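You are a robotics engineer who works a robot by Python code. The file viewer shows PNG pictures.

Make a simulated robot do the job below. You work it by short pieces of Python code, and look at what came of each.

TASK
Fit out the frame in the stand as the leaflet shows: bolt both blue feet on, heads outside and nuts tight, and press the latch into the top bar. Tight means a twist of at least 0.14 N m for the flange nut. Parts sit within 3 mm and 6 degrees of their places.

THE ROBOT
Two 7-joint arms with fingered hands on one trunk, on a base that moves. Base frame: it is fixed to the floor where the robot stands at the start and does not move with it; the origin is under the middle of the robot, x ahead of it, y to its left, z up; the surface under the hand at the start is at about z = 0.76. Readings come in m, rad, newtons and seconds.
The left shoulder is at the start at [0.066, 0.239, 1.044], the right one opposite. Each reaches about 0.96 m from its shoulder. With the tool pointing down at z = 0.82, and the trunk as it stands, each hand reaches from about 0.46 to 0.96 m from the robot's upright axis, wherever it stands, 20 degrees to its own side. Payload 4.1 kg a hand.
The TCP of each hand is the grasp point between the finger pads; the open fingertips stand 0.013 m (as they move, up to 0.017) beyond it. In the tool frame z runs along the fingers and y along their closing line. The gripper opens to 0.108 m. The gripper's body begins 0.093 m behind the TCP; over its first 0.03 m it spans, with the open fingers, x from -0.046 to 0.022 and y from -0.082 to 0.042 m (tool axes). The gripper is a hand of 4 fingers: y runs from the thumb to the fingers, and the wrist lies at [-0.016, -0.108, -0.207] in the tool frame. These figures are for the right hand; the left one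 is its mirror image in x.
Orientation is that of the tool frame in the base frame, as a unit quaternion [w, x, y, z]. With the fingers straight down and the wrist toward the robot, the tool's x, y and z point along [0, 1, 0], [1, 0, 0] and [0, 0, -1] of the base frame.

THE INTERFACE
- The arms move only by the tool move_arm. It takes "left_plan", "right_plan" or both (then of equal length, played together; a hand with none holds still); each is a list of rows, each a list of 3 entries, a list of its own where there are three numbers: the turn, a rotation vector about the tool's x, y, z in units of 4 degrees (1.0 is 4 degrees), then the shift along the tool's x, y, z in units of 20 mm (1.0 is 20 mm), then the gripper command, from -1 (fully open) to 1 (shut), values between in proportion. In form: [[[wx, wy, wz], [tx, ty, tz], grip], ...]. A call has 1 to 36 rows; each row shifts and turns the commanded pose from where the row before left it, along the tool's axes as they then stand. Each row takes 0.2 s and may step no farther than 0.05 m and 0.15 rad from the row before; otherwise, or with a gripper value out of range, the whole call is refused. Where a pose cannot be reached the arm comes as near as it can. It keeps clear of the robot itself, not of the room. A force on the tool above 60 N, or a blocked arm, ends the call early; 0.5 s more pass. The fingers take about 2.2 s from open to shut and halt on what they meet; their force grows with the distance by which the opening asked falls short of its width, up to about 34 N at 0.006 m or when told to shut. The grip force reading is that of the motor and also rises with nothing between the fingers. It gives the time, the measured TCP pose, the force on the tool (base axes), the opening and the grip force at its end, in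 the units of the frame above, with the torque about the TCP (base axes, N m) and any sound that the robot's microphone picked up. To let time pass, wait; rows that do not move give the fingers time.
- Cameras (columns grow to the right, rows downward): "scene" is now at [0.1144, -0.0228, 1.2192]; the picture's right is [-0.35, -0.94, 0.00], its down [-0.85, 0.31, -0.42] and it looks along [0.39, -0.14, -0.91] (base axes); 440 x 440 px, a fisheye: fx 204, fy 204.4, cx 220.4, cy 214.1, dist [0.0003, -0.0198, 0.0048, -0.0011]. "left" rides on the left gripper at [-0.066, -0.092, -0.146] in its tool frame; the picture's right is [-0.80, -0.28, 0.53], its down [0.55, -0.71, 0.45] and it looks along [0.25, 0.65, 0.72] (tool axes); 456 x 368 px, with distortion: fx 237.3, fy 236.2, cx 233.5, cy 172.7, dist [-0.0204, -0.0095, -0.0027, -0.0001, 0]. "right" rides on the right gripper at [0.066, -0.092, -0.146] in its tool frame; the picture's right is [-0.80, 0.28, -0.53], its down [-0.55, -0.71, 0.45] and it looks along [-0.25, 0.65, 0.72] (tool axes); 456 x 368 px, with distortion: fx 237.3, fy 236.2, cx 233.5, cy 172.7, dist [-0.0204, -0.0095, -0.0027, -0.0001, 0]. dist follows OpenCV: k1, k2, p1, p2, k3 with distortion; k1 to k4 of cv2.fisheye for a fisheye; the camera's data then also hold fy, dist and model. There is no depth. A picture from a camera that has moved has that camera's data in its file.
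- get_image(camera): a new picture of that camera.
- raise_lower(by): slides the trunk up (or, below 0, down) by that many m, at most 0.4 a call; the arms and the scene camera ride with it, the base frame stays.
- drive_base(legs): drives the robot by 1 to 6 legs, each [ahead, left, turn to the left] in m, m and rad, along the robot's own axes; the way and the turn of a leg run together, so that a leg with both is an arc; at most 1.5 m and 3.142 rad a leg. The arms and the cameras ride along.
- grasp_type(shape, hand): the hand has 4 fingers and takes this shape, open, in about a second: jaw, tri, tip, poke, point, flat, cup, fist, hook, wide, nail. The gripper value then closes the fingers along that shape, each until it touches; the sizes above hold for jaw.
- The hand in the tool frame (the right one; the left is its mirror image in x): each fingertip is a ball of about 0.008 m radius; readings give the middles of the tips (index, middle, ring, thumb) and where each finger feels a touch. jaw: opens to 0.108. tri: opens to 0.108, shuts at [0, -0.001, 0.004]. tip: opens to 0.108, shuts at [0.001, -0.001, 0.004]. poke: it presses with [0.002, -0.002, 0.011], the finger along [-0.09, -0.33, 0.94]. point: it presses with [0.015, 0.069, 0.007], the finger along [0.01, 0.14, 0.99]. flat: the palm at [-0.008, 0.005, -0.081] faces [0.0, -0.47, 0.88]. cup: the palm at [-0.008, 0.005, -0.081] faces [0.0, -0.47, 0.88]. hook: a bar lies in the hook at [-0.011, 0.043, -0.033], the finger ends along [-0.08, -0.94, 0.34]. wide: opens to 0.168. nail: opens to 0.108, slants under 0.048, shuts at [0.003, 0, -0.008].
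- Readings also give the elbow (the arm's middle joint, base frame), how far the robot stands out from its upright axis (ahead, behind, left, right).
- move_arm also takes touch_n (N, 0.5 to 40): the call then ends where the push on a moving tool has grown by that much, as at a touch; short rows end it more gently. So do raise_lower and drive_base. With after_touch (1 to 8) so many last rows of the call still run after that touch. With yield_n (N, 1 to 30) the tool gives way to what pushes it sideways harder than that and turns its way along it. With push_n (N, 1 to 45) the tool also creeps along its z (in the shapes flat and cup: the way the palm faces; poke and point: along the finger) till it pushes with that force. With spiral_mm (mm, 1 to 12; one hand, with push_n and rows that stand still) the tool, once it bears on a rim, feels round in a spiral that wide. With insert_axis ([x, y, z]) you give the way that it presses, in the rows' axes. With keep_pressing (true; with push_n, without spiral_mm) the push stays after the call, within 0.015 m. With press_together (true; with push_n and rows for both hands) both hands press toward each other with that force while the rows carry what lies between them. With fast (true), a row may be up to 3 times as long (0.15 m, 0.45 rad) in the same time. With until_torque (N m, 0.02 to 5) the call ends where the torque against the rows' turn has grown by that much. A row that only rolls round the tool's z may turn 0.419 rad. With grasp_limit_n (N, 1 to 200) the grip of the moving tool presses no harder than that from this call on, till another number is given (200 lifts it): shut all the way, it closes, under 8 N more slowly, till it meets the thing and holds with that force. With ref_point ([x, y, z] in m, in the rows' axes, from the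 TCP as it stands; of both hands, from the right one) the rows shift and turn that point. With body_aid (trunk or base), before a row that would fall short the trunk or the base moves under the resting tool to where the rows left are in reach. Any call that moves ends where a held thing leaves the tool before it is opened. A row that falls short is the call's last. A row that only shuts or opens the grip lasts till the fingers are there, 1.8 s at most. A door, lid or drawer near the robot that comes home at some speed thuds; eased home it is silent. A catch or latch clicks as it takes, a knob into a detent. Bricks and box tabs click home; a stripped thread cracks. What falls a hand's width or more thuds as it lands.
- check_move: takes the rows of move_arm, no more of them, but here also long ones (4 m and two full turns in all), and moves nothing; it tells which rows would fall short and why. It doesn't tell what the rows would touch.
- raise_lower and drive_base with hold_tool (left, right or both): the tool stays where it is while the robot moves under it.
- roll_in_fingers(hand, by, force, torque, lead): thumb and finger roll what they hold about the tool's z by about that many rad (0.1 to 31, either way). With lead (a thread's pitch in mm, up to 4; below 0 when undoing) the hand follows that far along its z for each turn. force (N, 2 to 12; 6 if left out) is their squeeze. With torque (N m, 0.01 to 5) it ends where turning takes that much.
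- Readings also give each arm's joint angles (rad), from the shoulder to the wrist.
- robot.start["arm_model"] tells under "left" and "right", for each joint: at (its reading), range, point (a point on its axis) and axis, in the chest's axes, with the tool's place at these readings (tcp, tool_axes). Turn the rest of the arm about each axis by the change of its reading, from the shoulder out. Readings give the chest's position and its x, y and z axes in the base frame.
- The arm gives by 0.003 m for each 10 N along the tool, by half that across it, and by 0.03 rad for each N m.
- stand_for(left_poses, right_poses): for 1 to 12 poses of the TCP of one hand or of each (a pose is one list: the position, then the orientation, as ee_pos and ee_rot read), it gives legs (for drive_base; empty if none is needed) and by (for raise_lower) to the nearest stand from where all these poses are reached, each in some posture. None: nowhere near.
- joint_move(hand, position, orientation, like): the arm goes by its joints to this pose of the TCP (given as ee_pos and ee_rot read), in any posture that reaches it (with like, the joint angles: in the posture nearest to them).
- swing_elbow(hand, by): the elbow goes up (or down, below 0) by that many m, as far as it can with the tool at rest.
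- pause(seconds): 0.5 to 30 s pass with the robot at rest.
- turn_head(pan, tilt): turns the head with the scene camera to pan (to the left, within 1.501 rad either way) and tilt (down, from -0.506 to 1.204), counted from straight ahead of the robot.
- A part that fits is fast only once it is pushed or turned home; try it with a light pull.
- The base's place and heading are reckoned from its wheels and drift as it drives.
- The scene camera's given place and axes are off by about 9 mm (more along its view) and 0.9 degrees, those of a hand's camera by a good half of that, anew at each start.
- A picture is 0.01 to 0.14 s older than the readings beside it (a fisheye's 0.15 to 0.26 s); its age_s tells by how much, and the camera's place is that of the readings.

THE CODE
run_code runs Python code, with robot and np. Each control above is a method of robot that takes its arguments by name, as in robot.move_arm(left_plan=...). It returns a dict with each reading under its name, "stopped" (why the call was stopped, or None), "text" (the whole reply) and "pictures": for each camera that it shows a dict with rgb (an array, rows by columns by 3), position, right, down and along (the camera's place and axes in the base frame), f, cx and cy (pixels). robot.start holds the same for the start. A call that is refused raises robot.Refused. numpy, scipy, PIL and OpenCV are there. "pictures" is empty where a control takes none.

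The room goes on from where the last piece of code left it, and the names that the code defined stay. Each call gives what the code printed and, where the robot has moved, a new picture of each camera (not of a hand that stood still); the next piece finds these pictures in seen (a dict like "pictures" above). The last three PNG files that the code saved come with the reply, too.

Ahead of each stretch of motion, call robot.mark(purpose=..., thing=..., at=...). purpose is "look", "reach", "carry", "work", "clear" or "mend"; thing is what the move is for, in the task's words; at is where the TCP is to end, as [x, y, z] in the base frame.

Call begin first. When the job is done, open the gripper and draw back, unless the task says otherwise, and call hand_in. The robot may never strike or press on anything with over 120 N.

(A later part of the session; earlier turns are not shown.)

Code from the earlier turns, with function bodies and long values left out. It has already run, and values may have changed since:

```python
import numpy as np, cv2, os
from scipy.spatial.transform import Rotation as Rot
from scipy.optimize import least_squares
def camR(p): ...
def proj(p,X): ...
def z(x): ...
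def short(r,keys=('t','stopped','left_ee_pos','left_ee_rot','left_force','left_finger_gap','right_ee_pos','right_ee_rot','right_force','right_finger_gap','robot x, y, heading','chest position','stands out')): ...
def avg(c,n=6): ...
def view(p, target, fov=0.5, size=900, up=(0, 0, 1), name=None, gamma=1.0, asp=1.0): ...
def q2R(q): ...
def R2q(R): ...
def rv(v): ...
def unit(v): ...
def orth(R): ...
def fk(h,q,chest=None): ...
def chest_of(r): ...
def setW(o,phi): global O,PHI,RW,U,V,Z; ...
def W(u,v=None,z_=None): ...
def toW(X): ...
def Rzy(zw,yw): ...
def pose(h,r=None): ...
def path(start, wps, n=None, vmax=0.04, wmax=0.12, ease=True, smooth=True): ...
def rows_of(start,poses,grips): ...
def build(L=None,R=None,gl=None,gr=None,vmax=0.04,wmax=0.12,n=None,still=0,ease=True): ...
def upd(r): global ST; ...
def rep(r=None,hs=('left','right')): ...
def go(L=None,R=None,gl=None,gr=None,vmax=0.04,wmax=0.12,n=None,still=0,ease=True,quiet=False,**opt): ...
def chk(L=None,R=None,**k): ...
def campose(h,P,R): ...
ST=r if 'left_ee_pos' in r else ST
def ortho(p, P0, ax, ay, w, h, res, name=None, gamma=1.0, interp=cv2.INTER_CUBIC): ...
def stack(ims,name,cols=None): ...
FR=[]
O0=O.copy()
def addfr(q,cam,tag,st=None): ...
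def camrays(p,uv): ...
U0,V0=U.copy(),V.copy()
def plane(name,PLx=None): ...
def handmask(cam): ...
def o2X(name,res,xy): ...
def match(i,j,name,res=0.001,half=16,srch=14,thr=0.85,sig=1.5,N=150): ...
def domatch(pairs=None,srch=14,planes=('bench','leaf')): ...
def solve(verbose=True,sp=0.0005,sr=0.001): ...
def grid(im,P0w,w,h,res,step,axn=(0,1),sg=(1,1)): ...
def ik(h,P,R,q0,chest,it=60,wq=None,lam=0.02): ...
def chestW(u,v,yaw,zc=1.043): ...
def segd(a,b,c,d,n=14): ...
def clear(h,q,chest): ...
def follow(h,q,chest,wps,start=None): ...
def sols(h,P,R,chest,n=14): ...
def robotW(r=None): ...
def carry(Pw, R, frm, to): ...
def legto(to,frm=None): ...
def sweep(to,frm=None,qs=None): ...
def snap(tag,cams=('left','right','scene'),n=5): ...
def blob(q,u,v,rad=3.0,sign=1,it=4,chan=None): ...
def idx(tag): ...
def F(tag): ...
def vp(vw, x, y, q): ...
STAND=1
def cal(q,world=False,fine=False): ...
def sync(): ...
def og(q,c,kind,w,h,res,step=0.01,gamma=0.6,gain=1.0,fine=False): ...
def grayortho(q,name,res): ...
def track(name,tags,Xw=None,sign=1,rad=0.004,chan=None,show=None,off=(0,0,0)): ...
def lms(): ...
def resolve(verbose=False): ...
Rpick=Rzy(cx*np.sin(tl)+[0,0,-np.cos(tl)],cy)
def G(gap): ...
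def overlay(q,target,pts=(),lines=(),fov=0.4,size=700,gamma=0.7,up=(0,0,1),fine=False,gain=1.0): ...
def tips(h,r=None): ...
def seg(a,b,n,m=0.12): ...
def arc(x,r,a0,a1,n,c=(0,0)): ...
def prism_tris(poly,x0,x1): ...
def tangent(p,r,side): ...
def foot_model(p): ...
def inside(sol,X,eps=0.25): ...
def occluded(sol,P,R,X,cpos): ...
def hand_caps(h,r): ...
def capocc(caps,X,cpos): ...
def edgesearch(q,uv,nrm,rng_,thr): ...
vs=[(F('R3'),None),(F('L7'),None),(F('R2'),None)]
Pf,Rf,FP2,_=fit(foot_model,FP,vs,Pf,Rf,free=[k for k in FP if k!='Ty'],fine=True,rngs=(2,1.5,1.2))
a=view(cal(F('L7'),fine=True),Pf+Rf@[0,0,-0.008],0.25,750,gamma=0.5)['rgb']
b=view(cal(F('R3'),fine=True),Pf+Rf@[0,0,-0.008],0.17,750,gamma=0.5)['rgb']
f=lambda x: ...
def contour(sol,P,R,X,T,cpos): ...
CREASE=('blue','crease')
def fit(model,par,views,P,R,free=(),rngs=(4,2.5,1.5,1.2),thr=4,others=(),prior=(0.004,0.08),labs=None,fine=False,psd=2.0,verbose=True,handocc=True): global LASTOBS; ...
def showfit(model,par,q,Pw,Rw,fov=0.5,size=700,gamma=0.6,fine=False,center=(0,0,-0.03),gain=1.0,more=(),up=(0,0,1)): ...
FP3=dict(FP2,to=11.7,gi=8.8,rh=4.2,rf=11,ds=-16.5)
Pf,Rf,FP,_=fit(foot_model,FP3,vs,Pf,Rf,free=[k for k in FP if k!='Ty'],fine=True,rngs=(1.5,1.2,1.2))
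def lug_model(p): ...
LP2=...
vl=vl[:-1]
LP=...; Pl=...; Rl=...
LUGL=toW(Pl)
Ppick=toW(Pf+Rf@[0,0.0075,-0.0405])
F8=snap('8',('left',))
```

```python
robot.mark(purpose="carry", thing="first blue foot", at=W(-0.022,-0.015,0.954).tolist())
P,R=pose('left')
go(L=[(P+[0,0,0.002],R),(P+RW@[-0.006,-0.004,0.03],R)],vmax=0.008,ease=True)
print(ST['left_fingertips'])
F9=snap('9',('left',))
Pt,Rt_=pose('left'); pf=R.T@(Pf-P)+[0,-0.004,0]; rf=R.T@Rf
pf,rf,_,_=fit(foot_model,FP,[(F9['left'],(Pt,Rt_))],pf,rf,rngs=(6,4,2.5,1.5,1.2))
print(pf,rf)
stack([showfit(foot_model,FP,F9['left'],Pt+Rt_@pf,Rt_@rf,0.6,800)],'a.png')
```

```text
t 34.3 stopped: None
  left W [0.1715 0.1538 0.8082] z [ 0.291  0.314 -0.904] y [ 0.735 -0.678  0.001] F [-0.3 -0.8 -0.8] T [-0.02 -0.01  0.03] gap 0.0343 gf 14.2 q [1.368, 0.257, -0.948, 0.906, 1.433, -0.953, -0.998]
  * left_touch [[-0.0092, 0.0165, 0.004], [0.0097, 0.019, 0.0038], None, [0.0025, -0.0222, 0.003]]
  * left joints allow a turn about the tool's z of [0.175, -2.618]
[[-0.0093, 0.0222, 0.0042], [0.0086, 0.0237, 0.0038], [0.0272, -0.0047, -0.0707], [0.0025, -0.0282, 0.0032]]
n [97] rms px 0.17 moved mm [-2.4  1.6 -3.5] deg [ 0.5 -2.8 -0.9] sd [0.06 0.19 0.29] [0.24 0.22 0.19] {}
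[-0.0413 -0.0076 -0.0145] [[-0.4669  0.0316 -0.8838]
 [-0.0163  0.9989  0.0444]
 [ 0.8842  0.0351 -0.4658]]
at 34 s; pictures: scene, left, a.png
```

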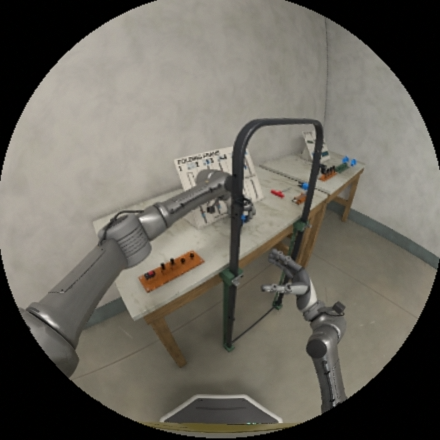

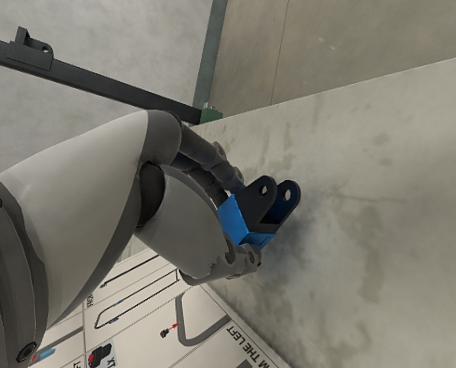

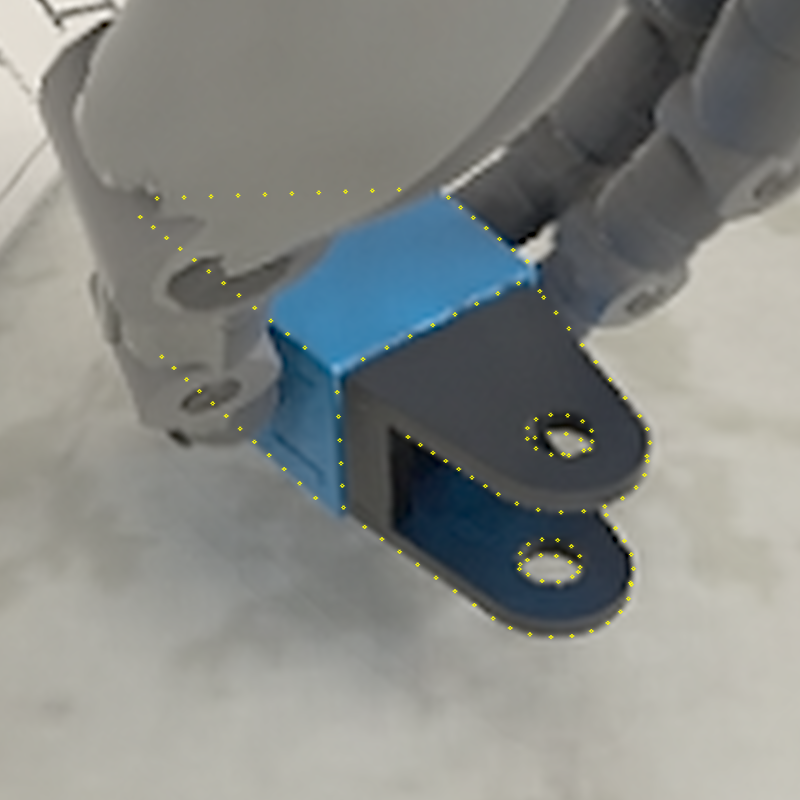

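```python
def lugboxes(c,sx=1):
    p=LP; B={'lug':(-p['t'],p['t'],-p['r'],p['r'],-p['r'],p['top']),'tube':(p['b0'],p['b1'],p['bf'],p['sf'],p['top'],p['bz']),'sleeve':(p['s0'],p['s1'],p['sf'],p['sb'],p['sz0'],p['sz1']),'post':(p['p0'],p['p1'],p['pf'],p['pb'],-900,180)}
    o={}
    for k,b in B.items():
        xs=sorted([sx*b[0],sx*b[1]]); o[k]=(np.array([xs[0],b[2],b[4]])/1000+c,np.array([xs[1],b[3],b[5]])/1000+c)
    return o
BOX={k+'L':v for k,v in lugboxes(LUGL).items()}
BOX.update(bench=(np.array([-0.36,0.04,0.66]),np.array([1.9,0.7,0.7585])),tray=(np.array([-0.278,0.09,0.75]),np.array([-0.056,0.165,0.765])),parts=(np.array([-0.27,0.116,0.75]),np.array([-0.15,0.14,0.809])),clampL=(np.array([-0.04,-0.04,0.70]),np.array([0.04,0.04,0.77])))
def boxd(X,b): return np.linalg.norm(np.maximum(np.maximum(b[0]-X,X-b[1]),0),axis=-1)
def fake(h,P,R,tp=None): return {h+'_ee_pos':P,h+'_ee_rot':R2q(R),h+'_fingertips':ST[h+'_fingertips'] if tp is None else tp}
def allcaps(h,P,R,tp=None):
    sx=1 if h=='right' else -1; c=hand_caps(h,fake(h,P,R,tp)); nm=[f'f{k}' for k in range(len(c)-3)]+['th0','th1','palm']
    c+=[(P+R@[0.066*sx,-0.092,-0.146],P+R@[0.07*sx,-0.103,-0.16],0.024),(P+R@[-0.016*sx,-0.06,-0.15],P+R@[-0.016*sx,-0.108,-0.207],0.055)]; nm+=['cam','wrist']
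    return c,nm
def handclear(h,P,R,held=None,tp=None,skip=()):
    c,nm=allcaps(h,P,R,tp); o={}
    for (a,b,r_),n in zip(c,nm):
        X=toW(a+np.linspace(0,1,12)[:,None]*(b-a))
        for k,bx in BOX.items():
            if k not in skip: o[n+'-'+k]=boxd(X,bx).min()-r_
    if held is not None:
        X=toW(held@R.T+P)
        for k,bx in BOX.items():
            if k not in skip: o['held-'+k]=boxd(X,bx).min()
    k=min(o,key=o.get); return round(float(o[k]),4),k
def hands_apart(PL,RL,PR,RR,tl_=None,tr_=None):
    a,na=allcaps('left',PL,RL,tl_); b,nb=allcaps('right',PR,RR,tr_); o={}
    for x,n in zip(a,na):
        for y,m in zip(b,nb): o[n+'-'+m]=segd(x[0],x[1],y[0],y[1])-x[2]-y[2]
    k=min(o,key=o.get); return round(float(o[k]),4),k
def pathclear(h,wps,held=None,start=None,tp=None,skip=()):
    st=start or pose(h)
    for w_ in wps:
        print('   ',h,min(handclear(h,P,R,held,tp,skip) for P,R in path(st,[w_],10,ease=False)),end=''); st=w_
    print()
def toolfor(Po,Ro,p_,r_):   # tool pose that puts the held part at Po,Ro
    R=Ro@r_.T; return Po-R@p_,R
heldF=foot_model(FP)[0]@rf.T+pf
Rpl=toolfor(W(LUGL),RW,pf,rf)[1]
Lw1=[(W(0.03,0.14,0.85),Rpick),(W(-0.13,0.125,0.87),Rpick)]
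pathclear('left',Lw1,heldF); chk(L=Lw1)
s1=(W(-0.13,0.125,1.0),Rpick); Rm=path(s1,[(s1[0],Rpl)],10,ease=False)
pre=toolfor(W(LUGL+[0,-0.042,0]),RW,pf,rf)
Lw2=[(W(-0.12,0.04,0.97),Rm[4][1]),(W(-0.085,-0.05,0.955),Rm[8][1]),pre]
pathclear('left',Lw2,heldF,s1)
q1=follow('left',ST['left_joint angles'],chest_of(ST),Lw1); print(q1)
c,C=chest_of(ST); ch2=(c+[0,0,0.13],C)
for x in follow('left',q1[-1][0],ch2,Lw2): print(x)
Rv=(W(-0.01,-0.15,0.885),Rzy([-0.35,0.85,0.35],[0.9,0.4,0]))
print(toW(campose('right',*Rv)['position']),proj(campose('right',*Rv),[W(LUGL),W(LUGL+[0,-0.042,-0.085])]),hands_apart(*pre,*Rv),min(segd(a,b,W(LUGL+[0,-0.05,-0.03]),W(LUGL+[0,-0.053,-0.085]))-r_-0.015 for a,b,r_ in allcaps('right',*Rv)[0]))
print(follow('right',ST['right_joint angles'],ch2,[Rv]))
```

```text
left (0.0328, 'held-bench')    left (0.0418, 'held-parts')
10 rows: every row is in reach
    left (0.075, 'f1-lugL')    left (0.0371, 'f1-lugL')    left (0.0088, 'f1-lugL')
[(array([ 1.19,  0.67, -0.92,  1.66,  1.34, -1.04, -0.64]), np.float64(0.0), (np.float64(0.05), 'wr-postL'), (array([-0.44,  0.15,  0.97]), array([-0.1 ,  0.16,  1.04]))), (array([ 0.99,  1.05, -0.79,  2.14,  1.4 , -1.04, -0.53]), np.float64(0.0), (np.float64(0.058), 'wr-postL'), (array([-0.59,  0.16,  0.99]), array([-0.26,  0.15,  1.06])))]
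(array([ 0.39,  0.65, -0.57,  2.39,  0.43, -1.01,  0.74]), np.float64(0.0), (np.float64(0.131), 'wr-lugL'), (array([-0.61,  0.04,  0.9 ]), array([-0.33,  0.04,  1.08])))
(array([-0.02, -0.14, -0.73,  2.31, -0.54, -1.16,  1.3 ]), np.float64(0.0), (np.float64(0.105), 'wr-lugL'), (array([-0.5 , -0.26,  0.8 ]), array([-0.29, -0.14,  1.03])))
(array([-0.04, -0.37, -0.72,  2.09, -0.75, -1.09,  1.51]), np.float64(0.0), (np.float64(0.057), 'wr-lugL'), (array([-0.43, -0.32,  0.82]), array([-0.22, -0.17,  1.03])))
[-0.0316 -0.3332  0.8953] [[140.6163 210.4763]
 [201.9149 232.1105]] (0.0743, 'th1-f1') 0.05946812258943082
[(array([-0.29,  0.42, -0.49,  2.17,  0.94,  0.2 ,  1.07]), np.float64(0.0), (np.float64(0.155), 'wr-lugL'), (array([-0.15, -0.69,  0.83]), array([-0.04, -0.37,  0.8 ])))]
at 34 s; pictures: scene
```

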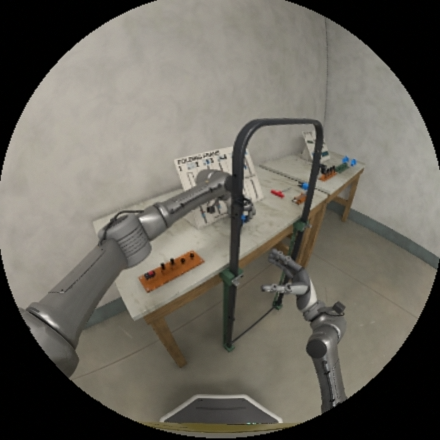

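```python
go(L=Lw1,vmax=0.035)
r=upd(robot.raise_lower(by=0.13)); rep(); print(r['chest position'])
chk(L=Lw2,R=Rv)
```

```text
t 37.7 stopped: None
  left W [-0.1312  0.1249  0.8703] z [ 0.283  0.308 -0.909] y [ 0.737 -0.676  0.001] F [-0.  -0.1 -1.6] T [-0.01 -0.02 -0.01] gap 0.0327 gf 19.6 q [1.004, 1.054, -0.806, 2.149, 1.405, -1.037, -0.515]
  * left_touch [[-0.0081, 0.017, 0.0037], [0.0111, 0.0194, 0.0041], None, [0.0024, -0.0219, 0.0025]]
  * left joints allow a turn about the tool's z of [3.84, -2.094]
t 39.9 stopped: None
  left W [-0.1292  0.1262  0.9997] z [ 0.283  0.308 -0.909] y [ 0.737 -0.676  0.001] F [ 0.6 -0.3 -0.2] T [ 0.03  0.04 -0.03] gap 0.0315 gf 20.3 q [1.002, 1.052, -0.805, 2.149, 1.405, -1.037, -0.515]
  right W [-0.0028 -0.1317  1.0011] z [-0.473  0.84   0.265] y [ 0.869  0.495 -0.016] F [-0.7 -0.8 -0.2] T [-0.   -0.03  0.02] gap 0.1078 gf 0.1 q [-0.213, 0.23, -0.223, 2.433, 0.745, -0.44, 1.306]
  * left_touch [[-0.0091, 0.0166, 0.0051], [0.0109, 0.0191, 0.0049], None, [0.0021, -0.0224, 0.0029]]
[0.0484, 0.3317, 1.1726]
23 rows: every row is in reach
at 40 s; pictures: scene, right, left
```

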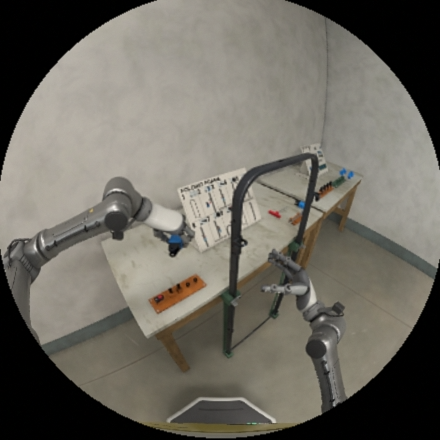

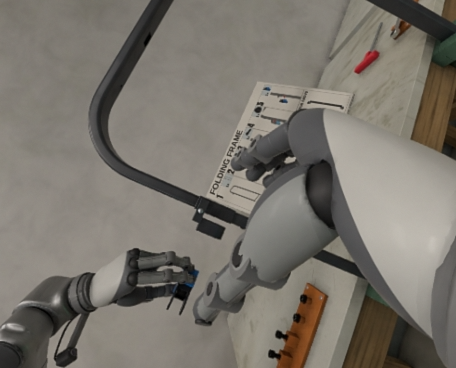

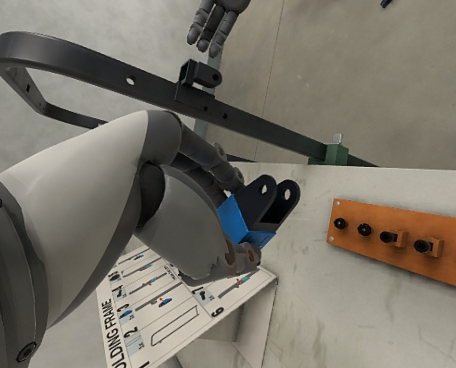

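```python
F10=snap('10')
Pt,Rt_=pose('left')
pf,rf,_,_=fit(foot_model,FP,[(F10['left'],(Pt,Rt_))],pf,rf,rngs=(2.5,1.5,1.2))
pre=toolfor(W(LUGL+[0,-0.042,0]),RW,pf,rf); Lw2[-1]=pre
def sim2(L,R,n=24):
    a=path(pose('left'),L if isinstance(L,list) else [L],n); b=path(pose('right'),R if isinstance(R,list) else [R],n)
    print('hands apart',min(hands_apart(*x,*y) for x,y in zip(a,b)))
sim2(Lw2,Rv)
go(L=Lw2,R=Rv,vmax=0.03,wmax=0.12)
F11=snap('11')
Pt,Rt_=pose('left')
stack([showfit(foot_model,FP,F11[c],Pt+Rt_@pf,Rt_@rf,f,750,center=(0,0.015,-0.01),more=[(lug_model,LP,W(LUGL),RW)]) for c,f in(('left',0.65),('right',0.4))],'a.png')
```

```text
n [97] rms px 0.17 moved mm [-0.8  0.1  0. ] deg [-1.3  0.9 -0. ] sd [0.06 0.2  0.3 ] [0.27 0.24 0.21] {}
hands apart (0.0747, 'th1-f1')
t 45.7 stopped: None
  left W [-0.0318 -0.0573  0.9543] z [ 0.894  0.042 -0.447] y [-0.013  0.998  0.068] F [ 0.2  0.4 -0.5] T [ 0.02 -0.01  0.02] gap 0.032 gf 20.1 q [0.213, -0.023, -0.894, 2.115, -0.709, -1.321, 1.922]
  right W [-0.0102 -0.1505  0.8846] z [-0.356  0.865  0.354] y [ 0.923  0.385 -0.012] F [-0.8 -0.1 -0.2] T [-0.01  0.01  0.  ] gap 0.1078 gf 0.0 q [-0.3, 0.412, -0.482, 2.166, 0.885, 0.19, 1.117]
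  * left_touch [[-0.0082, 0.0171, 0.0049], [0.0097, 0.0189, 0.0037], None, [0.0017, -0.0221, 0.0033]]
  * left joints allow a turn about the tool's z of [6.283, -0.175]
  * right joints allow a turn about the tool's z of [3.316, -5.934]
at 46 s; pictures: scene, right, left, a.png
```

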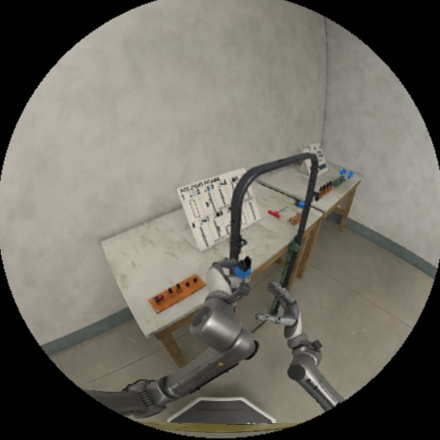

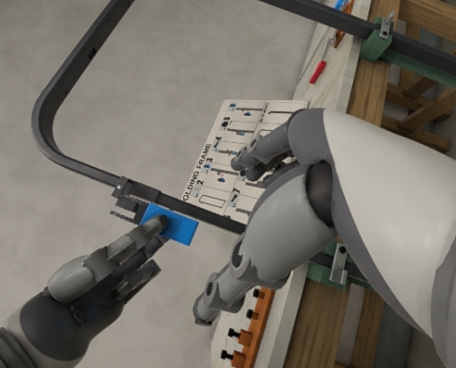

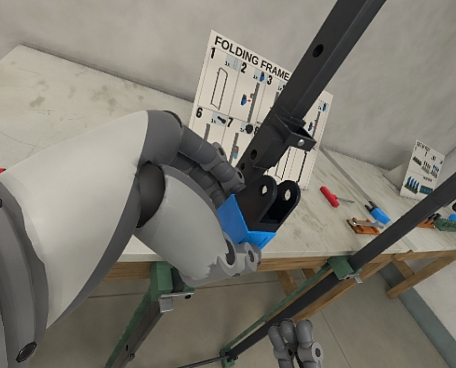

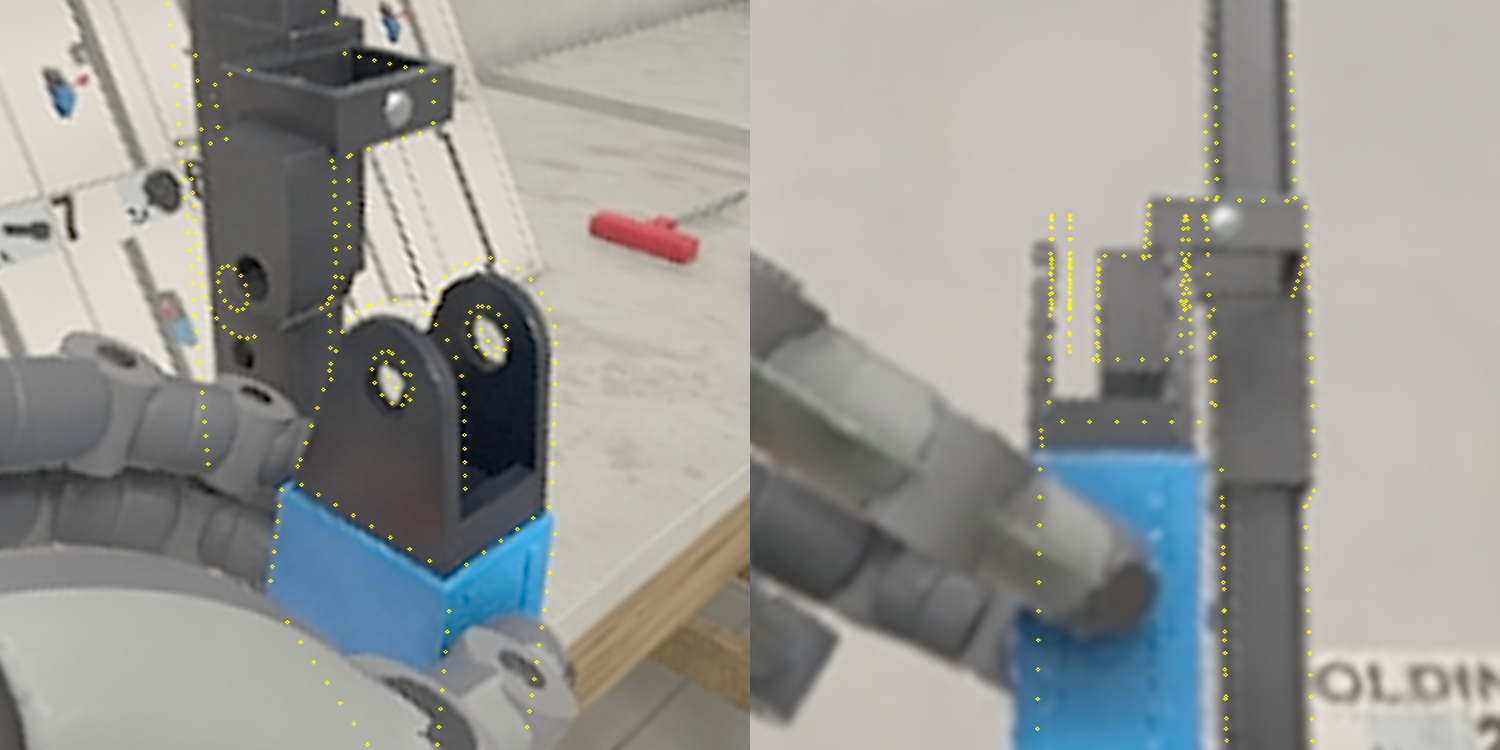

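```python
REFS=['R3','L3','R2','R4','L6','R6','L7','L4']
STATIC=[('lugL',lug_model,LP,LUGL,np.eye(3))]
def W0(a): return O0+np.array(a)@np.c_[U0,V0,Z].T
def toW0(X): return (np.array(X)-O0)@np.c_[U0,V0,Z]
def resect(q,others=(),prior=(0.003,0.006),rngs=(5,2.5,1.5,1.2),verbose=True,planes=('leaf','bench'),refs=None):
    i=[k for k,x in enumerate(FR) if x is q][0]; Xs=[];uvs=[];ws=[]; sc=q['cam']=='scene'
    for t in (refs or REFS):
        j=idx(t)
        if j==i: continue
        for nm in planes:
            m=match(i,j,nm,{'bench':0.002 if sc else 0.0012,'leaf':0.002 if sc else 0.001}[nm],srch=12,half=14,thr=0.82 if sc else 0.87,N=60)
            if not m: continue
            c=cal(FR[j],world=True,fine=True); P0,ax,ay,_,_=plane(nm); n=np.cross(ax,ay); d=m['rj']@camR(c).T
            X=c['position']+d*(((P0-c['position'])@n)/(d@n))[:,None]; Xs.append(W(toW0(X))); uvs.append(m['ui'])
    npt=sum(len(x) for x in Xs)
    if npt: Xs=np.vstack(Xs); uvs=np.vstack(uvs); wp=min(1,np.sqrt(40/npt))
    e=np.zeros(6); q2=dict(q); ms=[(m(p_),W(P_),RW@R_) for _,m,p_,P_,R_ in STATIC]
    for rg in rngs:
        q2['e']=e; c=cal(q2,fine=True); EX=[];EM=[];EN=[];EW=[]
        for (X,T,lab,sol),Pw,Rw in ms:
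            Xw=X@Rw.T+Pw; cc=(Xw-c['position'])@camR(c)
            if np.mean(cc[:,2]>0.6*np.linalg.norm(cc,axis=1))<0.2 and not sc: continue
            uv=proj(c,Xw); d=proj(c,Xw+T@Rw.T*1e-4)-uv; L=np.linalg.norm(d,axis=1); nrm=np.c_[-d[:,1],d[:,0]]/L[:,None]
            ok=~occluded(sol,Pw,Rw,Xw,c['position'])&(L>0.35*np.median(L))&(uv.min(1)>3)&(uv[:,0]<q['rgb'].shape[1]-4)&(uv[:,1]<q['rgb'].shape[0]-4)&(contour(sol,Pw,Rw,Xw,T@Rw.T,c['position'])|np.isin(lab,CREASE))&((cc[:,2]>0.6*np.linalg.norm(cc,axis=1))|sc)
            for s2,P2,R2_ in others:
                for dd in([0,0,0],0.002*c['right'],-0.002*c['right'],0.002*c['down'],-0.002*c['down']): ok&=~occluded(s2,P2+dd,R2_,Xw,c['position'])
            if q['stand']==STAND:
                for h in('left','right'): ok&=~capocc(hand_caps(h,q['st']),Xw,c['position'])
            ii=np.where(ok)[0]
            if len(ii)==0: continue
            s,f,g=edgesearch(q,uv[ii],nrm[ii],rg,4); ii=ii[f]
            EX.append(Xw[ii]); EM.append(uv[ii]+s[f,None]*nrm[ii]); EN.append(nrm[ii]); EW.append(np.minimum(1,np.sqrt(g[f]/15)))
        ne=sum(len(x) for x in EX)
        if ne>1: EX,EM,EN,EW=np.vstack(EX),np.vstack(EM),np.vstack(EN),np.concatenate(EW)
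        def res(e,det=False):
            q2['e']=e; c=cal(q2,fine=True); a=b=np.zeros(0)
            if npt: a=(proj(c,Xs)-uvs).ravel()/0.3; a=wp*a/(1+(a/3)**2)**0.42
            if ne>1: b=np.sum((proj(c,EX)-EM)*EN,1)*EW/0.3; b=b/(1+(b/(rg*0.9))**2)**0.42
            if det: return (round(0.3*np.sqrt(np.mean(a**2))/wp,2) if npt else None),(round(0.3*np.sqrt(np.mean(b**2)),2) if ne>1 else None)
            return np.r_[a,b,e[:3]/prior[0],e[3:]/prior[1]]
        s_=least_squares(res,e,x_scale=0.002,max_nfev=20); e=s_.x
    q['e']=e
    if verbose:
        a,b=cal(q),cal(q,fine=True); msg=''
        if not sc:
            P,R=pose(q['cam'],q['st']); Pn,Rn=truepose(q); msg=f"TCP err W mm {(RW.T@(Pn-P)*1000).round(1)} rot mrad {(RW.T@Rot.from_matrix(Rn@R.T).as_rotvec()*1000).round(1)}"
        print(q['tag'],'pts',npt,'edges',ne,'rms',*res(e,True),'cam shift',(RW.T@(b['position']-a['position'])*1000).round(1),msg)
def truepose(q):
    a,b=cal(q),cal(q,fine=True); P,R=pose(q['cam'],q['st']); D=camR(b)@camR(a).T
    if q['stand']!=STAND: return P,R
    return b['position']+D@(P-a['position']),D@R
fsol=foot_model(FP)[3]
for t in('L10','R10','S10','L11','R11','S11'):
    Pt,Rt_=pose('left',F(t)['st']); resect(F(t),others=[(fsol,Pt+Rt_@pf,Rt_@rf)])
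Pt,Rt_=truepose(F('L11'))
Pf,Rf,_,_=fit(foot_model,FP,[(F('L11'),None),(F('R11'),None)],Pt+Rt_@pf,Rt_@rf,fine=True)
def relpose(P,R,c=None): print('rel to lug mm',((toW(P)-(LUGL if c is None else c))*1000).round(2),'rot deg',np.degrees(Rot.from_matrix(RW.T@R).as_rotvec()).round(2))
relpose(Pf,Rf); print(Rt_.T@(Pf-Pt),pf)
stack([showfit(foot_model,FP,F11[c],Pf,Rf,f,750,center=(0,0.015,-0.01),more=[(lug_model,LP,W(LUGL),RW)],fine=True) for c,f in(('left',0.65),('right',0.4))],'a.png')
```

```text
L10 pts 166 edges 121 rms 0.13 0.23 cam shift [-0.3  1.5  0.4] TCP err W mm [-0.1  1.5  0.7] rot mrad [ 1.2 -1.7 -0.4]
R10 pts 124 edges 154 rms 0.17 0.19 cam shift [ 0.8  0.5 -0.5] TCP err W mm [ 0.5  0.5 -0.5] rot mrad [-0.2 -0.1  1.6]
S10 pts 100 edges 117 rms 0.14 0.22 cam shift [-2.5  0.2  1.2] 
L11 pts 221 edges 102 rms 0.12 0.2 cam shift [-3.1  2.1 -1. ] TCP err W mm [-3.   1.9 -1.1] rot mrad [-0.9  0.4 -1.6]
R11 pts 174 edges 90 rms 0.08 0.21 cam shift [ 0.7 -0.7 -1. ] TCP err W mm [ 0.5 -0.6 -0.8] rot mrad [0.8 0.1 1.5]
S11 pts 113 edges 104 rms 0.17 0.23 cam shift [-1.8 -0.7 -0.3] 
n [94, 109] rms px 0.22 moved mm [ 0.8  1.6 -3. ] deg [ 0.4  0.5 -0.5] sd [0.06 0.08 0.07] [0.25 0.11 0.2 ] {}
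rel to lug mm [ -5.83 -41.72  -1.21] rot deg [ 0.51  0.32 -0.92]
[-0.0398 -0.0062 -0.0121] [-0.0421 -0.0074 -0.0144]
at 46 s; pictures: a.png
```

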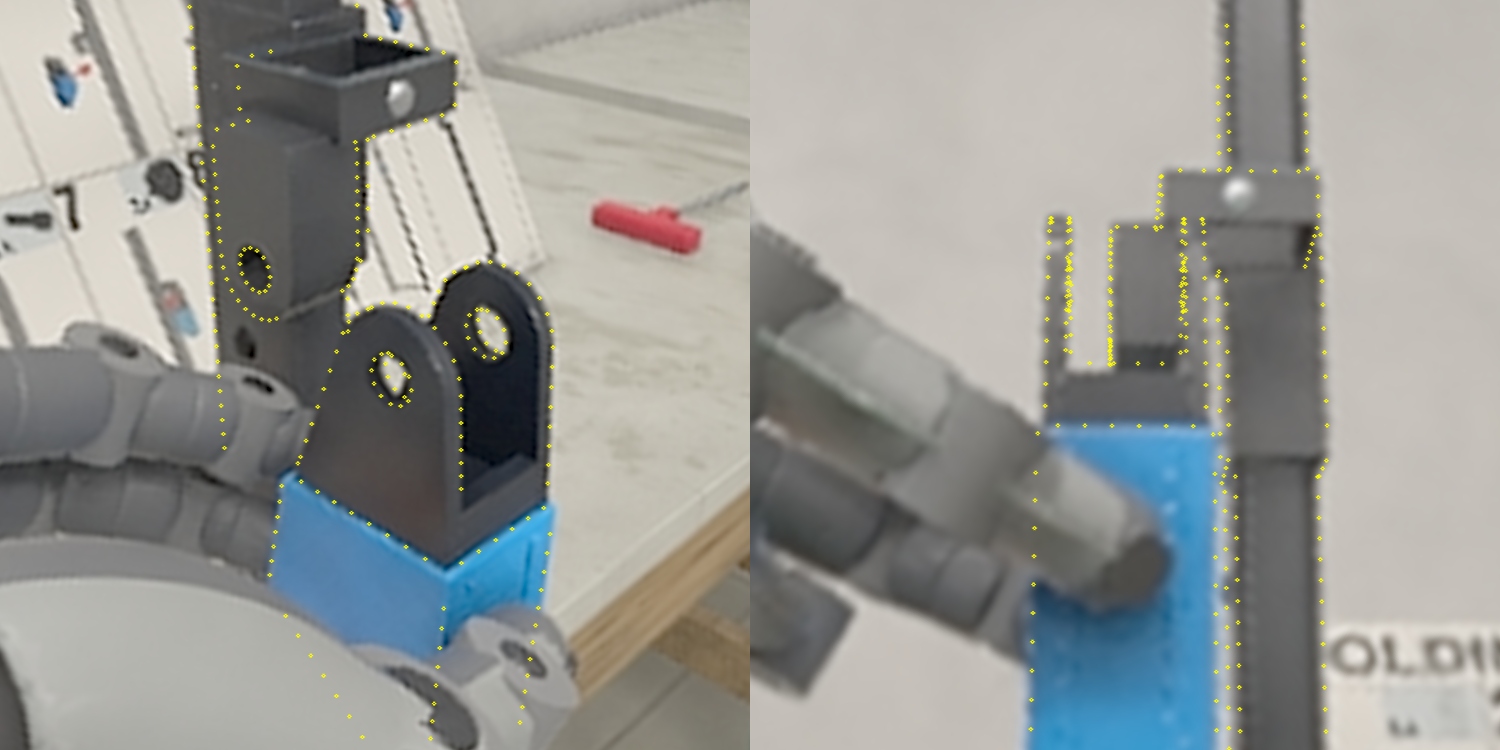

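```python
print(toW(pre[0]),toW(pose('left')[0]))
def servo(h,Po,Ro,Pg,Rg):
    # tool pose (reading frame) that takes a held part from its seen pose to the goal
    P,R=pose(h); D=Rg@Ro.T; return Pg+D@(P-Po),D@R
def measure_foot(tag,P,R,cams=('left','right'),c=None,show=True,fovs=None):
    fs=snap(tag,cams)
    for q in fs.values(): resect(q,others=[(fsol,P,R)],rngs=(4,2.5,1.5,1.2))
    c=LUGL if c is None else c; lp=LP if c[0]<0.2 else dict(LP,sx=-1.); ls=(lug_model(lp)[3],W(c),RW)
    P,R,_,_=fit(foot_model,FP,[(q,None) for q in fs.values()],P,R,fine=True,others=[ls],rngs=(2.5,1.5,1.2),prior=(0.002,0.03)); relpose(P,R,c)
    if show: stack([showfit(foot_model,FP,q,P,R,0.1/np.linalg.norm(P-q['position']),750,center=(0,0.005,-0.01),more=[(lug_model,lp,W(c),RW)],fine=True) for q in fs.values()],'a.png')
    return P,R
def moved(h,P,R,old):
    Pn,Rn=pose(h); D=Rn@old[1].T; return Pn+D@(P-old[0]),D@R
old=pose('left'); tg=servo('left',Pf,Rf,W(LUGL+[0,-0.024,0]),RW)
go(L=tg,vmax=0.008); print('miss',(RW.T@(pose('left')[0]-tg[0])*1000).round(2))
Pf,Rf=measure_foot('12',*moved('left',Pf,Rf,old))
```

```text
[-0.0281 -0.0544  0.9514] [-0.0318 -0.0573  0.9543]
t 47.0 stopped: None
  left W [-0.0239 -0.0385  0.9533] z [ 0.894  0.054 -0.445] y [-0.029  0.998  0.063] F [ 0.4 -0.7 -0.8] T [ 0.02 -0.    0.02] gap 0.032 gf 20.1 q [0.319, 0.073, -0.92, 2.098, -0.651, -1.379, 2.049]
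  * left_touch [[-0.0089, 0.0174, 0.0047], [0.0102, 0.0182, 0.0042], None, [0.0021, -0.0222, 0.0033]]
  * left joints allow a turn about the tool's z of [4.538, -0.349]
miss [ 1.91  1.55 -2.12]
L12 pts 235 edges 77 rms 0.12 0.2 cam shift [-0.1  1.8  0.3] TCP err W mm [-0.7  1.7 -0.3] rot mrad [-2.   4.1  1.6]
R12 pts 179 edges 93 rms 0.09 0.21 cam shift [ 0.8 -0.5 -2.1] TCP err W mm [ 0.5 -0.4 -1.8] rot mrad [ 1.8 -0.6  1.5]
n [90, 118] rms px 0.22 moved mm [-0.8 -2.6  1.9] deg [ 0.  -0.7  0.4] sd [0.05 0.09 0.07] [0.22 0.11 0.18] {}
rel to lug mm [  0.8  -25.07  -0.27] rot deg [ 0.24 -0.51  0.33]
at 47 s; pictures: scene, left, a.png
```

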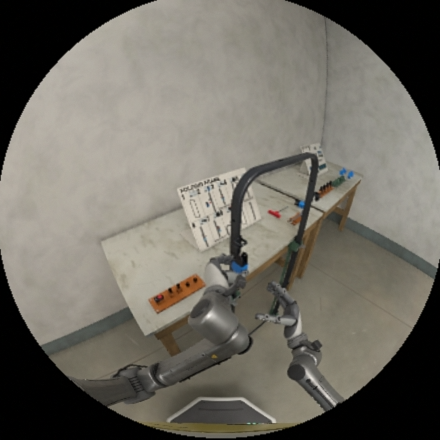

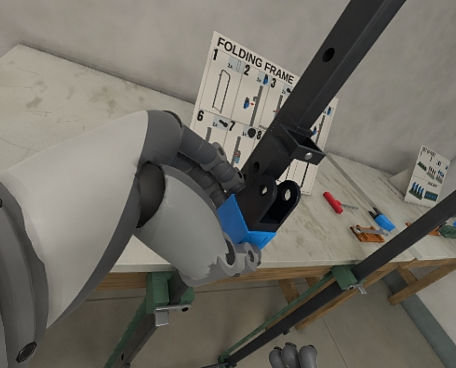

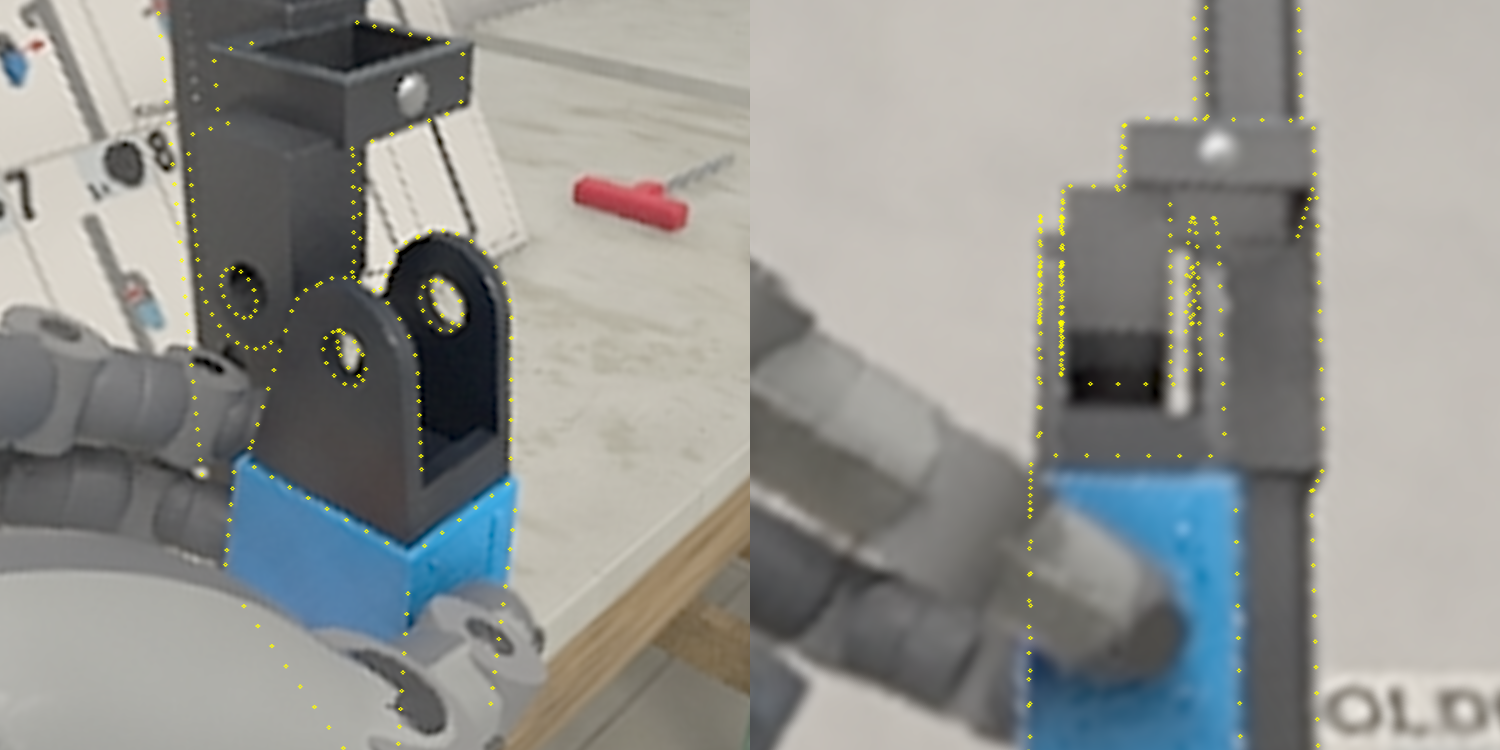

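```python
_edges=edgesearch; MODE=['rgb']
def edgesearch(q,uv,nrm,rng_,thr):
    if MODE[0]=='blue':
        if '_b' not in q:
            a=q['rgb'].astype(float); b=np.clip(a[...,2]-a[...,0],0,None); q['_b']={'rgb':q['rgb'],'_g':np.dstack([np.clip(b,0,110)]*3)}
        return _edges(q['_b'],uv,nrm,rng_,10)
    return _edges(q,uv,nrm,rng_,thr)
def fitfoot(qs,P,R,c=None,others=None,prior=(0.003,0.04)):
    c=LUGL if c is None else c; lp=LP if c[0]<0.2 else dict(LP,sx=-1.); ls=[(lug_model(lp)[3],W(c),RW)]+list(others or [])
    vs=[(q,None) for q in qs]
    MODE[0]='blue'
    try: P,R,_,_=fit(foot_model,FP,vs,P,R,fine=True,others=ls,rngs=(6,4,2),prior=prior,labs=['blue'])
    finally: MODE[0]='rgb'
    relpose(P,R,c)
    P,R,_,_=fit(foot_model,FP,vs,P,R,fine=True,others=ls,rngs=(1.5,1.2,1.0),prior=(0.001,0.02)); relpose(P,R,c)
    return P,R
def showfoot(qs,P,R,c=None,name='a.png',span=0.1,center=(0,0.005,-0.01),more=()):
    c=LUGL if c is None else c; lp=LP if c[0]<0.2 else dict(LP,sx=-1.)
    stack([showfit(foot_model,FP,q,P,R,span/np.linalg.norm(P-q['position']),750,center=center,more=[(lug_model,lp,W(c),RW)]+list(more),fine=True) for q in qs],name)
Pf,Rf=fitfoot([F('L12'),F('R12')],Pf,Rf)
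showfoot([F('L12'),F('R12')],Pf,Rf)
for t in('L9','L10','L11','L12'):
    s=F(t)['st']; P,R=pose('left',s); Pk,Rk,_,_=fk('left',s['left_joint angles'],chest_of(s)); Pt,Rt_=truepose(F(t))
    print(t,'fk-read',(RW.T@(Pk-P)*1000).round(1),'true-read',(RW.T@(Pt-P)*1000).round(1),s['chest position'],s['right_ee_pos'],s['robot x, y, heading'])
print(Rt_.T@(Pf-Pt))
```

```text
n [24, 32] rms px 0.26 moved mm [0.8 2.  0.4] deg [-3.2  1.5  0.9] sd [0.28 0.32 0.28] [0.34 0.28 0.3 ] {}
rel to lug mm [  1.86 -23.23   0.14] rot deg [-2.95  1.    1.24]
n [83, 112] rms px 0.2 moved mm [-0.9 -1.6  0.4] deg [ 1.9 -1.  -0.2] sd [0.06 0.09 0.09] [0.24 0.12 0.2 ] {}
rel to lug mm [  0.75 -24.68   0.55] rot deg [-1.05 -0.03  1.04]
L9 fk-read [-0.2 -0.7  2. ] true-read [0. 0. 0.] [0.0517, 0.3317, 1.0428] [0.4237, 0.6848, 0.8708] [0.0462, 0.3323, 1.019]
L10 fk-read [-3.6 -2.6  2.7] true-read [-0.1  1.5  0.7] [0.0484, 0.3317, 1.1726] [0.4236, 0.6866, 1.0011] [0.0462, 0.3323, 1.019]
L11 fk-read [-0.8 -0.8  1.8] true-read [-3.   1.9 -1.1] [0.0499, 0.3301, 1.174] [0.419, 0.6669, 0.8846] [0.0462, 0.3323, 1.019]
L12 fk-read [-2.2 -2.6  1. ] true-read [-0.7  1.7 -0.3] [0.0497, 0.3292, 1.1714] [0.4191, 0.667, 0.8846] [0.0462, 0.3323, 1.019]
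[-0.0399 -0.008  -0.0164]
at 47 s; pictures: a.png
```

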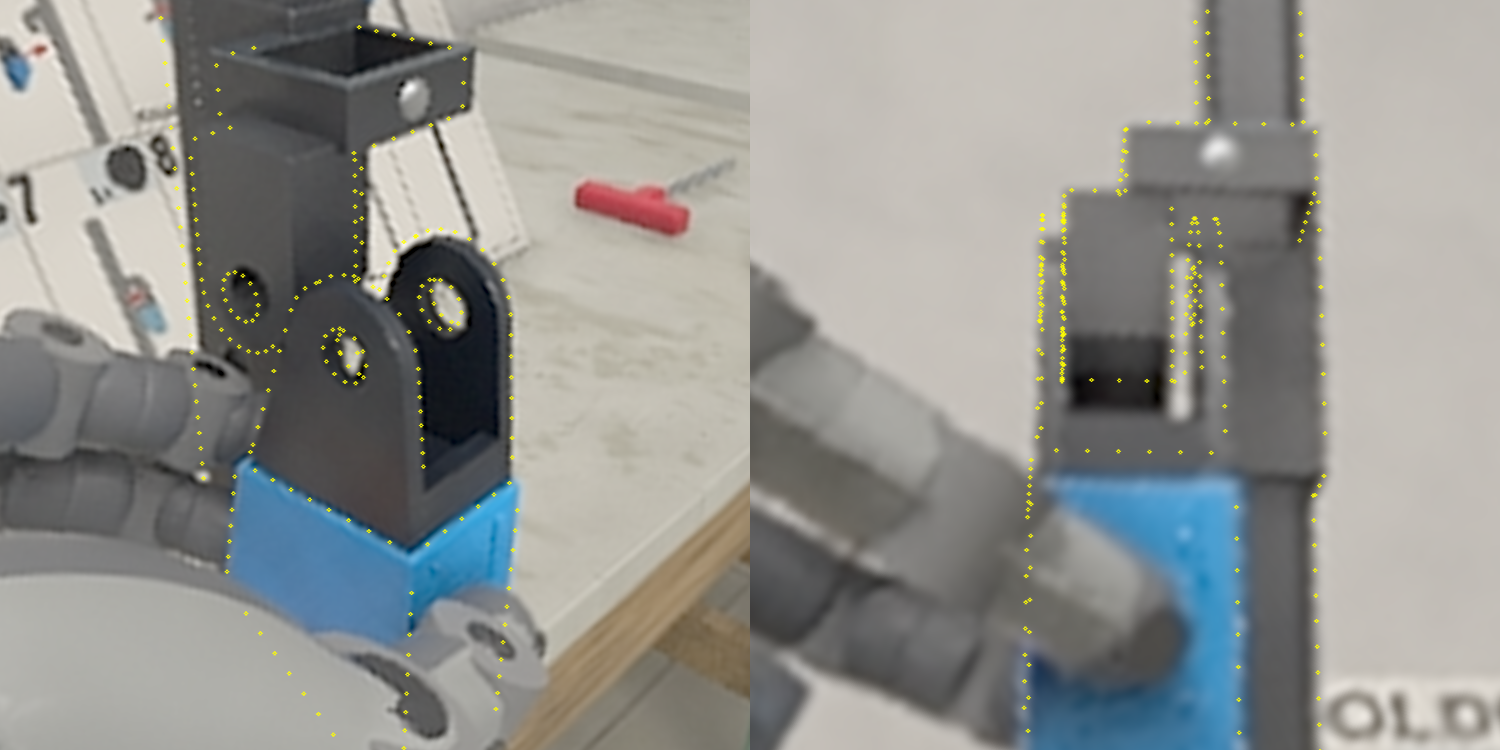

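```python
_fm=foot_model
def foot_model(p):
    X,T,lab,sol=_fm(p); E=[]
    for a,n,l in(((p['Ay'],p['Az']),10,'blue'),((p['Ty']+1.0,p['Tz']+1.2),10,'bluetip'),((p['By'],p['Az']),6,'blue')): E.append((*seg([-p['tb'],*a],[p['tb'],*a],n),l))
    return np.vstack([X]+[e[0]/1000 for e in E]),np.vstack([T]+[e[1] for e in E]),np.concatenate([lab]+[[e[2]]*len(e[0]) for e in E]),sol
CREASE=('blue','crease','slot')
def fit(model,par,views,P,R,free=(),rngs=(4,2.5,1.5,1.2),thr=4,others=(),prior=(0.004,0.08),labs=None,fine=False,psd=2.0,verbose=True,handocc=True,ssd=0.03,ret=False):
    par=dict(par); P0,R0_=np.array(P,float),np.array(R); p0=np.array([par[k] for k in free]); nv=len(views); nf=len(free)
    x=np.r_[np.zeros(6),p0,np.zeros(nv)]; cams=[cal(q,fine=fine) for q,_ in views]; cache={}
    def geo(x):
        pp=dict(par); pp.update(zip(free,x[6:6+nf])); key=tuple(x[6:6+nf])
        if key not in cache: cache[key]=model(pp)
        X,T,lab,sol=cache[key]; return X,T,lab,sol,P0+x[:3],R0_@rv(x[3:6]),pp
    for rg in rngs:
        X,T,lab,sol,P,R,_=geo(x); obs=[]
        for k,((q,at),c) in enumerate(zip(views,cams)):
            Pw,Rw=(P,R) if at is None else (at[0]+at[1]@P,at[1]@R)
            Xw=X@Rw.T+Pw; uv=proj(c,Xw); d=proj(c,Xw+T@Rw.T*1e-4)-uv; L=np.linalg.norm(d,axis=1); nrm=np.c_[-d[:,1],d[:,0]]/L[:,None]
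            ok=~occluded(sol,Pw,Rw,Xw,c['position'])&(L>0.35*np.median(L))&(uv.min(1)>3)&(uv[:,0]<q['rgb'].shape[1]-4)&(uv[:,1]<q['rgb'].shape[0]-4)
            ok&=contour(sol,Pw,Rw,Xw,T@Rw.T,c['position'])|np.isin(lab,CREASE)
            for s2,P2,R2_ in others: ok&=~occluded(s2,P2,R2_,Xw,c['position'])
            if handocc and q['stand']==STAND:
                for h in('left','right'): ok&=~capocc(hand_caps(h,q['st']),Xw,c['position'])
            if labs is not None: ok&=np.isin(lab,labs)
            ii=np.where(ok)[0]
            if len(ii)==0: obs.append((ii,None,None,None,None)); continue
            cen=X[ii].mean(0); u2=np.atleast_2d(proj(c,(cen+(X[ii]-cen)*(1+x[6+nf+k]))@Rw.T+Pw))
            s,f,g=edgesearch(q,u2,nrm[ii],rg,thr)
            obs.append((ii[f],u2[f]+s[f,None]*nrm[ii][f],nrm[ii][f],np.minimum(1,np.sqrt(g[f]/15)),cen))
        def res(x):
            X,T,lab,sol,P,R,_=geo(x); o=[]
            for k,((q,at),c,(ii,m,nrm,w,cen)) in enumerate(zip(views,cams,obs)):
                if len(ii)==0: continue
                Pw,Rw=(P,R) if at is None else (at[0]+at[1]@P,at[1]@R)
                o.append(np.sum((np.atleast_2d(proj(c,(cen+(X[ii]-cen)*(1+x[6+nf+k]))@Rw.T+Pw))-m)*nrm,1)*w/0.3)
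            o=np.concatenate(o); o=o/(1+(o/(rg*1.3))**2)**0.42
            return np.r_[o,x[:3]/prior[0],x[3:6]/prior[1],(x[6:6+nf]-p0)/psd,x[6+nf:]/ssd]
        s_=least_squares(res,x,x_scale=np.r_[[1e-3]*3,[0.02]*3,np.ones(nf),np.full(nv,0.01)],max_nfev=20); x=s_.x
    X,T,lab,sol,P,R,pp=geo(x); sd=np.sqrt(np.diag(np.linalg.inv(s_.jac.T@s_.jac)))
    if verbose: print('n',[len(o[0]) for o in obs],'rms px',round(0.3*np.sqrt(np.mean(s_.fun**2)),2),'moved mm',(RW.T@x[:3]*1000).round(1),'deg',np.degrees(x[3:6]).round(1),'sd',(sd[:3]*1000).round(2),np.degrees(sd[3:6]).round(2),'scale',x[6+nf:].round(3),{k:(round(float(pp[k]),2),round(float(s),2)) for k,s in zip(free,sd[6:])})
    return P,R,{k:float(v) for k,v in pp.items()},obs
Pf,Rf=fitfoot([F('L12'),F('R12')],W(LUGL+[0.0008,-0.023,-0.002]),RW)
print(truepose(F('L12'))[1].T@(Pf-truepose(F('L12'))[0]))
P11,R11=fitfoot([F('L11'),F('R11')],W(LUGL+[-0.0058,-0.0417,-0.0012]),RW)
print(truepose(F('L11'))[1].T@(P11-truepose(F('L11'))[0]))
showfoot([F('L12'),F('R12')],Pf,Rf)
```

```text
n [28, 40] rms px 0.28 moved mm [ 2.2 -0.3  0.2] deg [1.2 1.8 1.4] sd [0.2  0.36 0.15] [0.66 0.23 0.33] scale [-0.06   0.007] {}
rel to lug mm [  3.   -23.34  -1.81] rot deg [1.23 1.81 1.41]
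n [89, 94] rms px 0.25 moved mm [0.8 0.6 0. ] deg [-1.2  0.5 -0.6] sd [0.07 0.11 0.07] [0.25 0.1  0.21] scale [0.007 0.029] {}
rel to lug mm [  3.75 -22.76  -1.8 ] rot deg [0.02 2.28 0.82]
[-0.0391 -0.0063 -0.0126]
n [29, 29] rms px 0.19 moved mm [ 0.9  2.  -0.6] deg [-2.1  1.1 -1.7] sd [0.18 0.29 0.15] [0.49 0.2  0.49] scale [0.009 0.017] {}
rel to lug mm [ -4.93 -39.74  -1.78] rot deg [-2.07  1.14 -1.71]
n [105, 112] rms px 0.24 moved mm [-0.8 -1.8  0.6] deg [ 2.  -0.5  0.8] sd [0.05 0.08 0.06] [0.21 0.08 0.19] scale [-0.     0.021] {}
rel to lug mm [ -5.71 -41.54  -1.17] rot deg [-0.03  0.66 -0.92]
[-0.0399 -0.006  -0.012 ]
at 47 s; pictures: a.png
```

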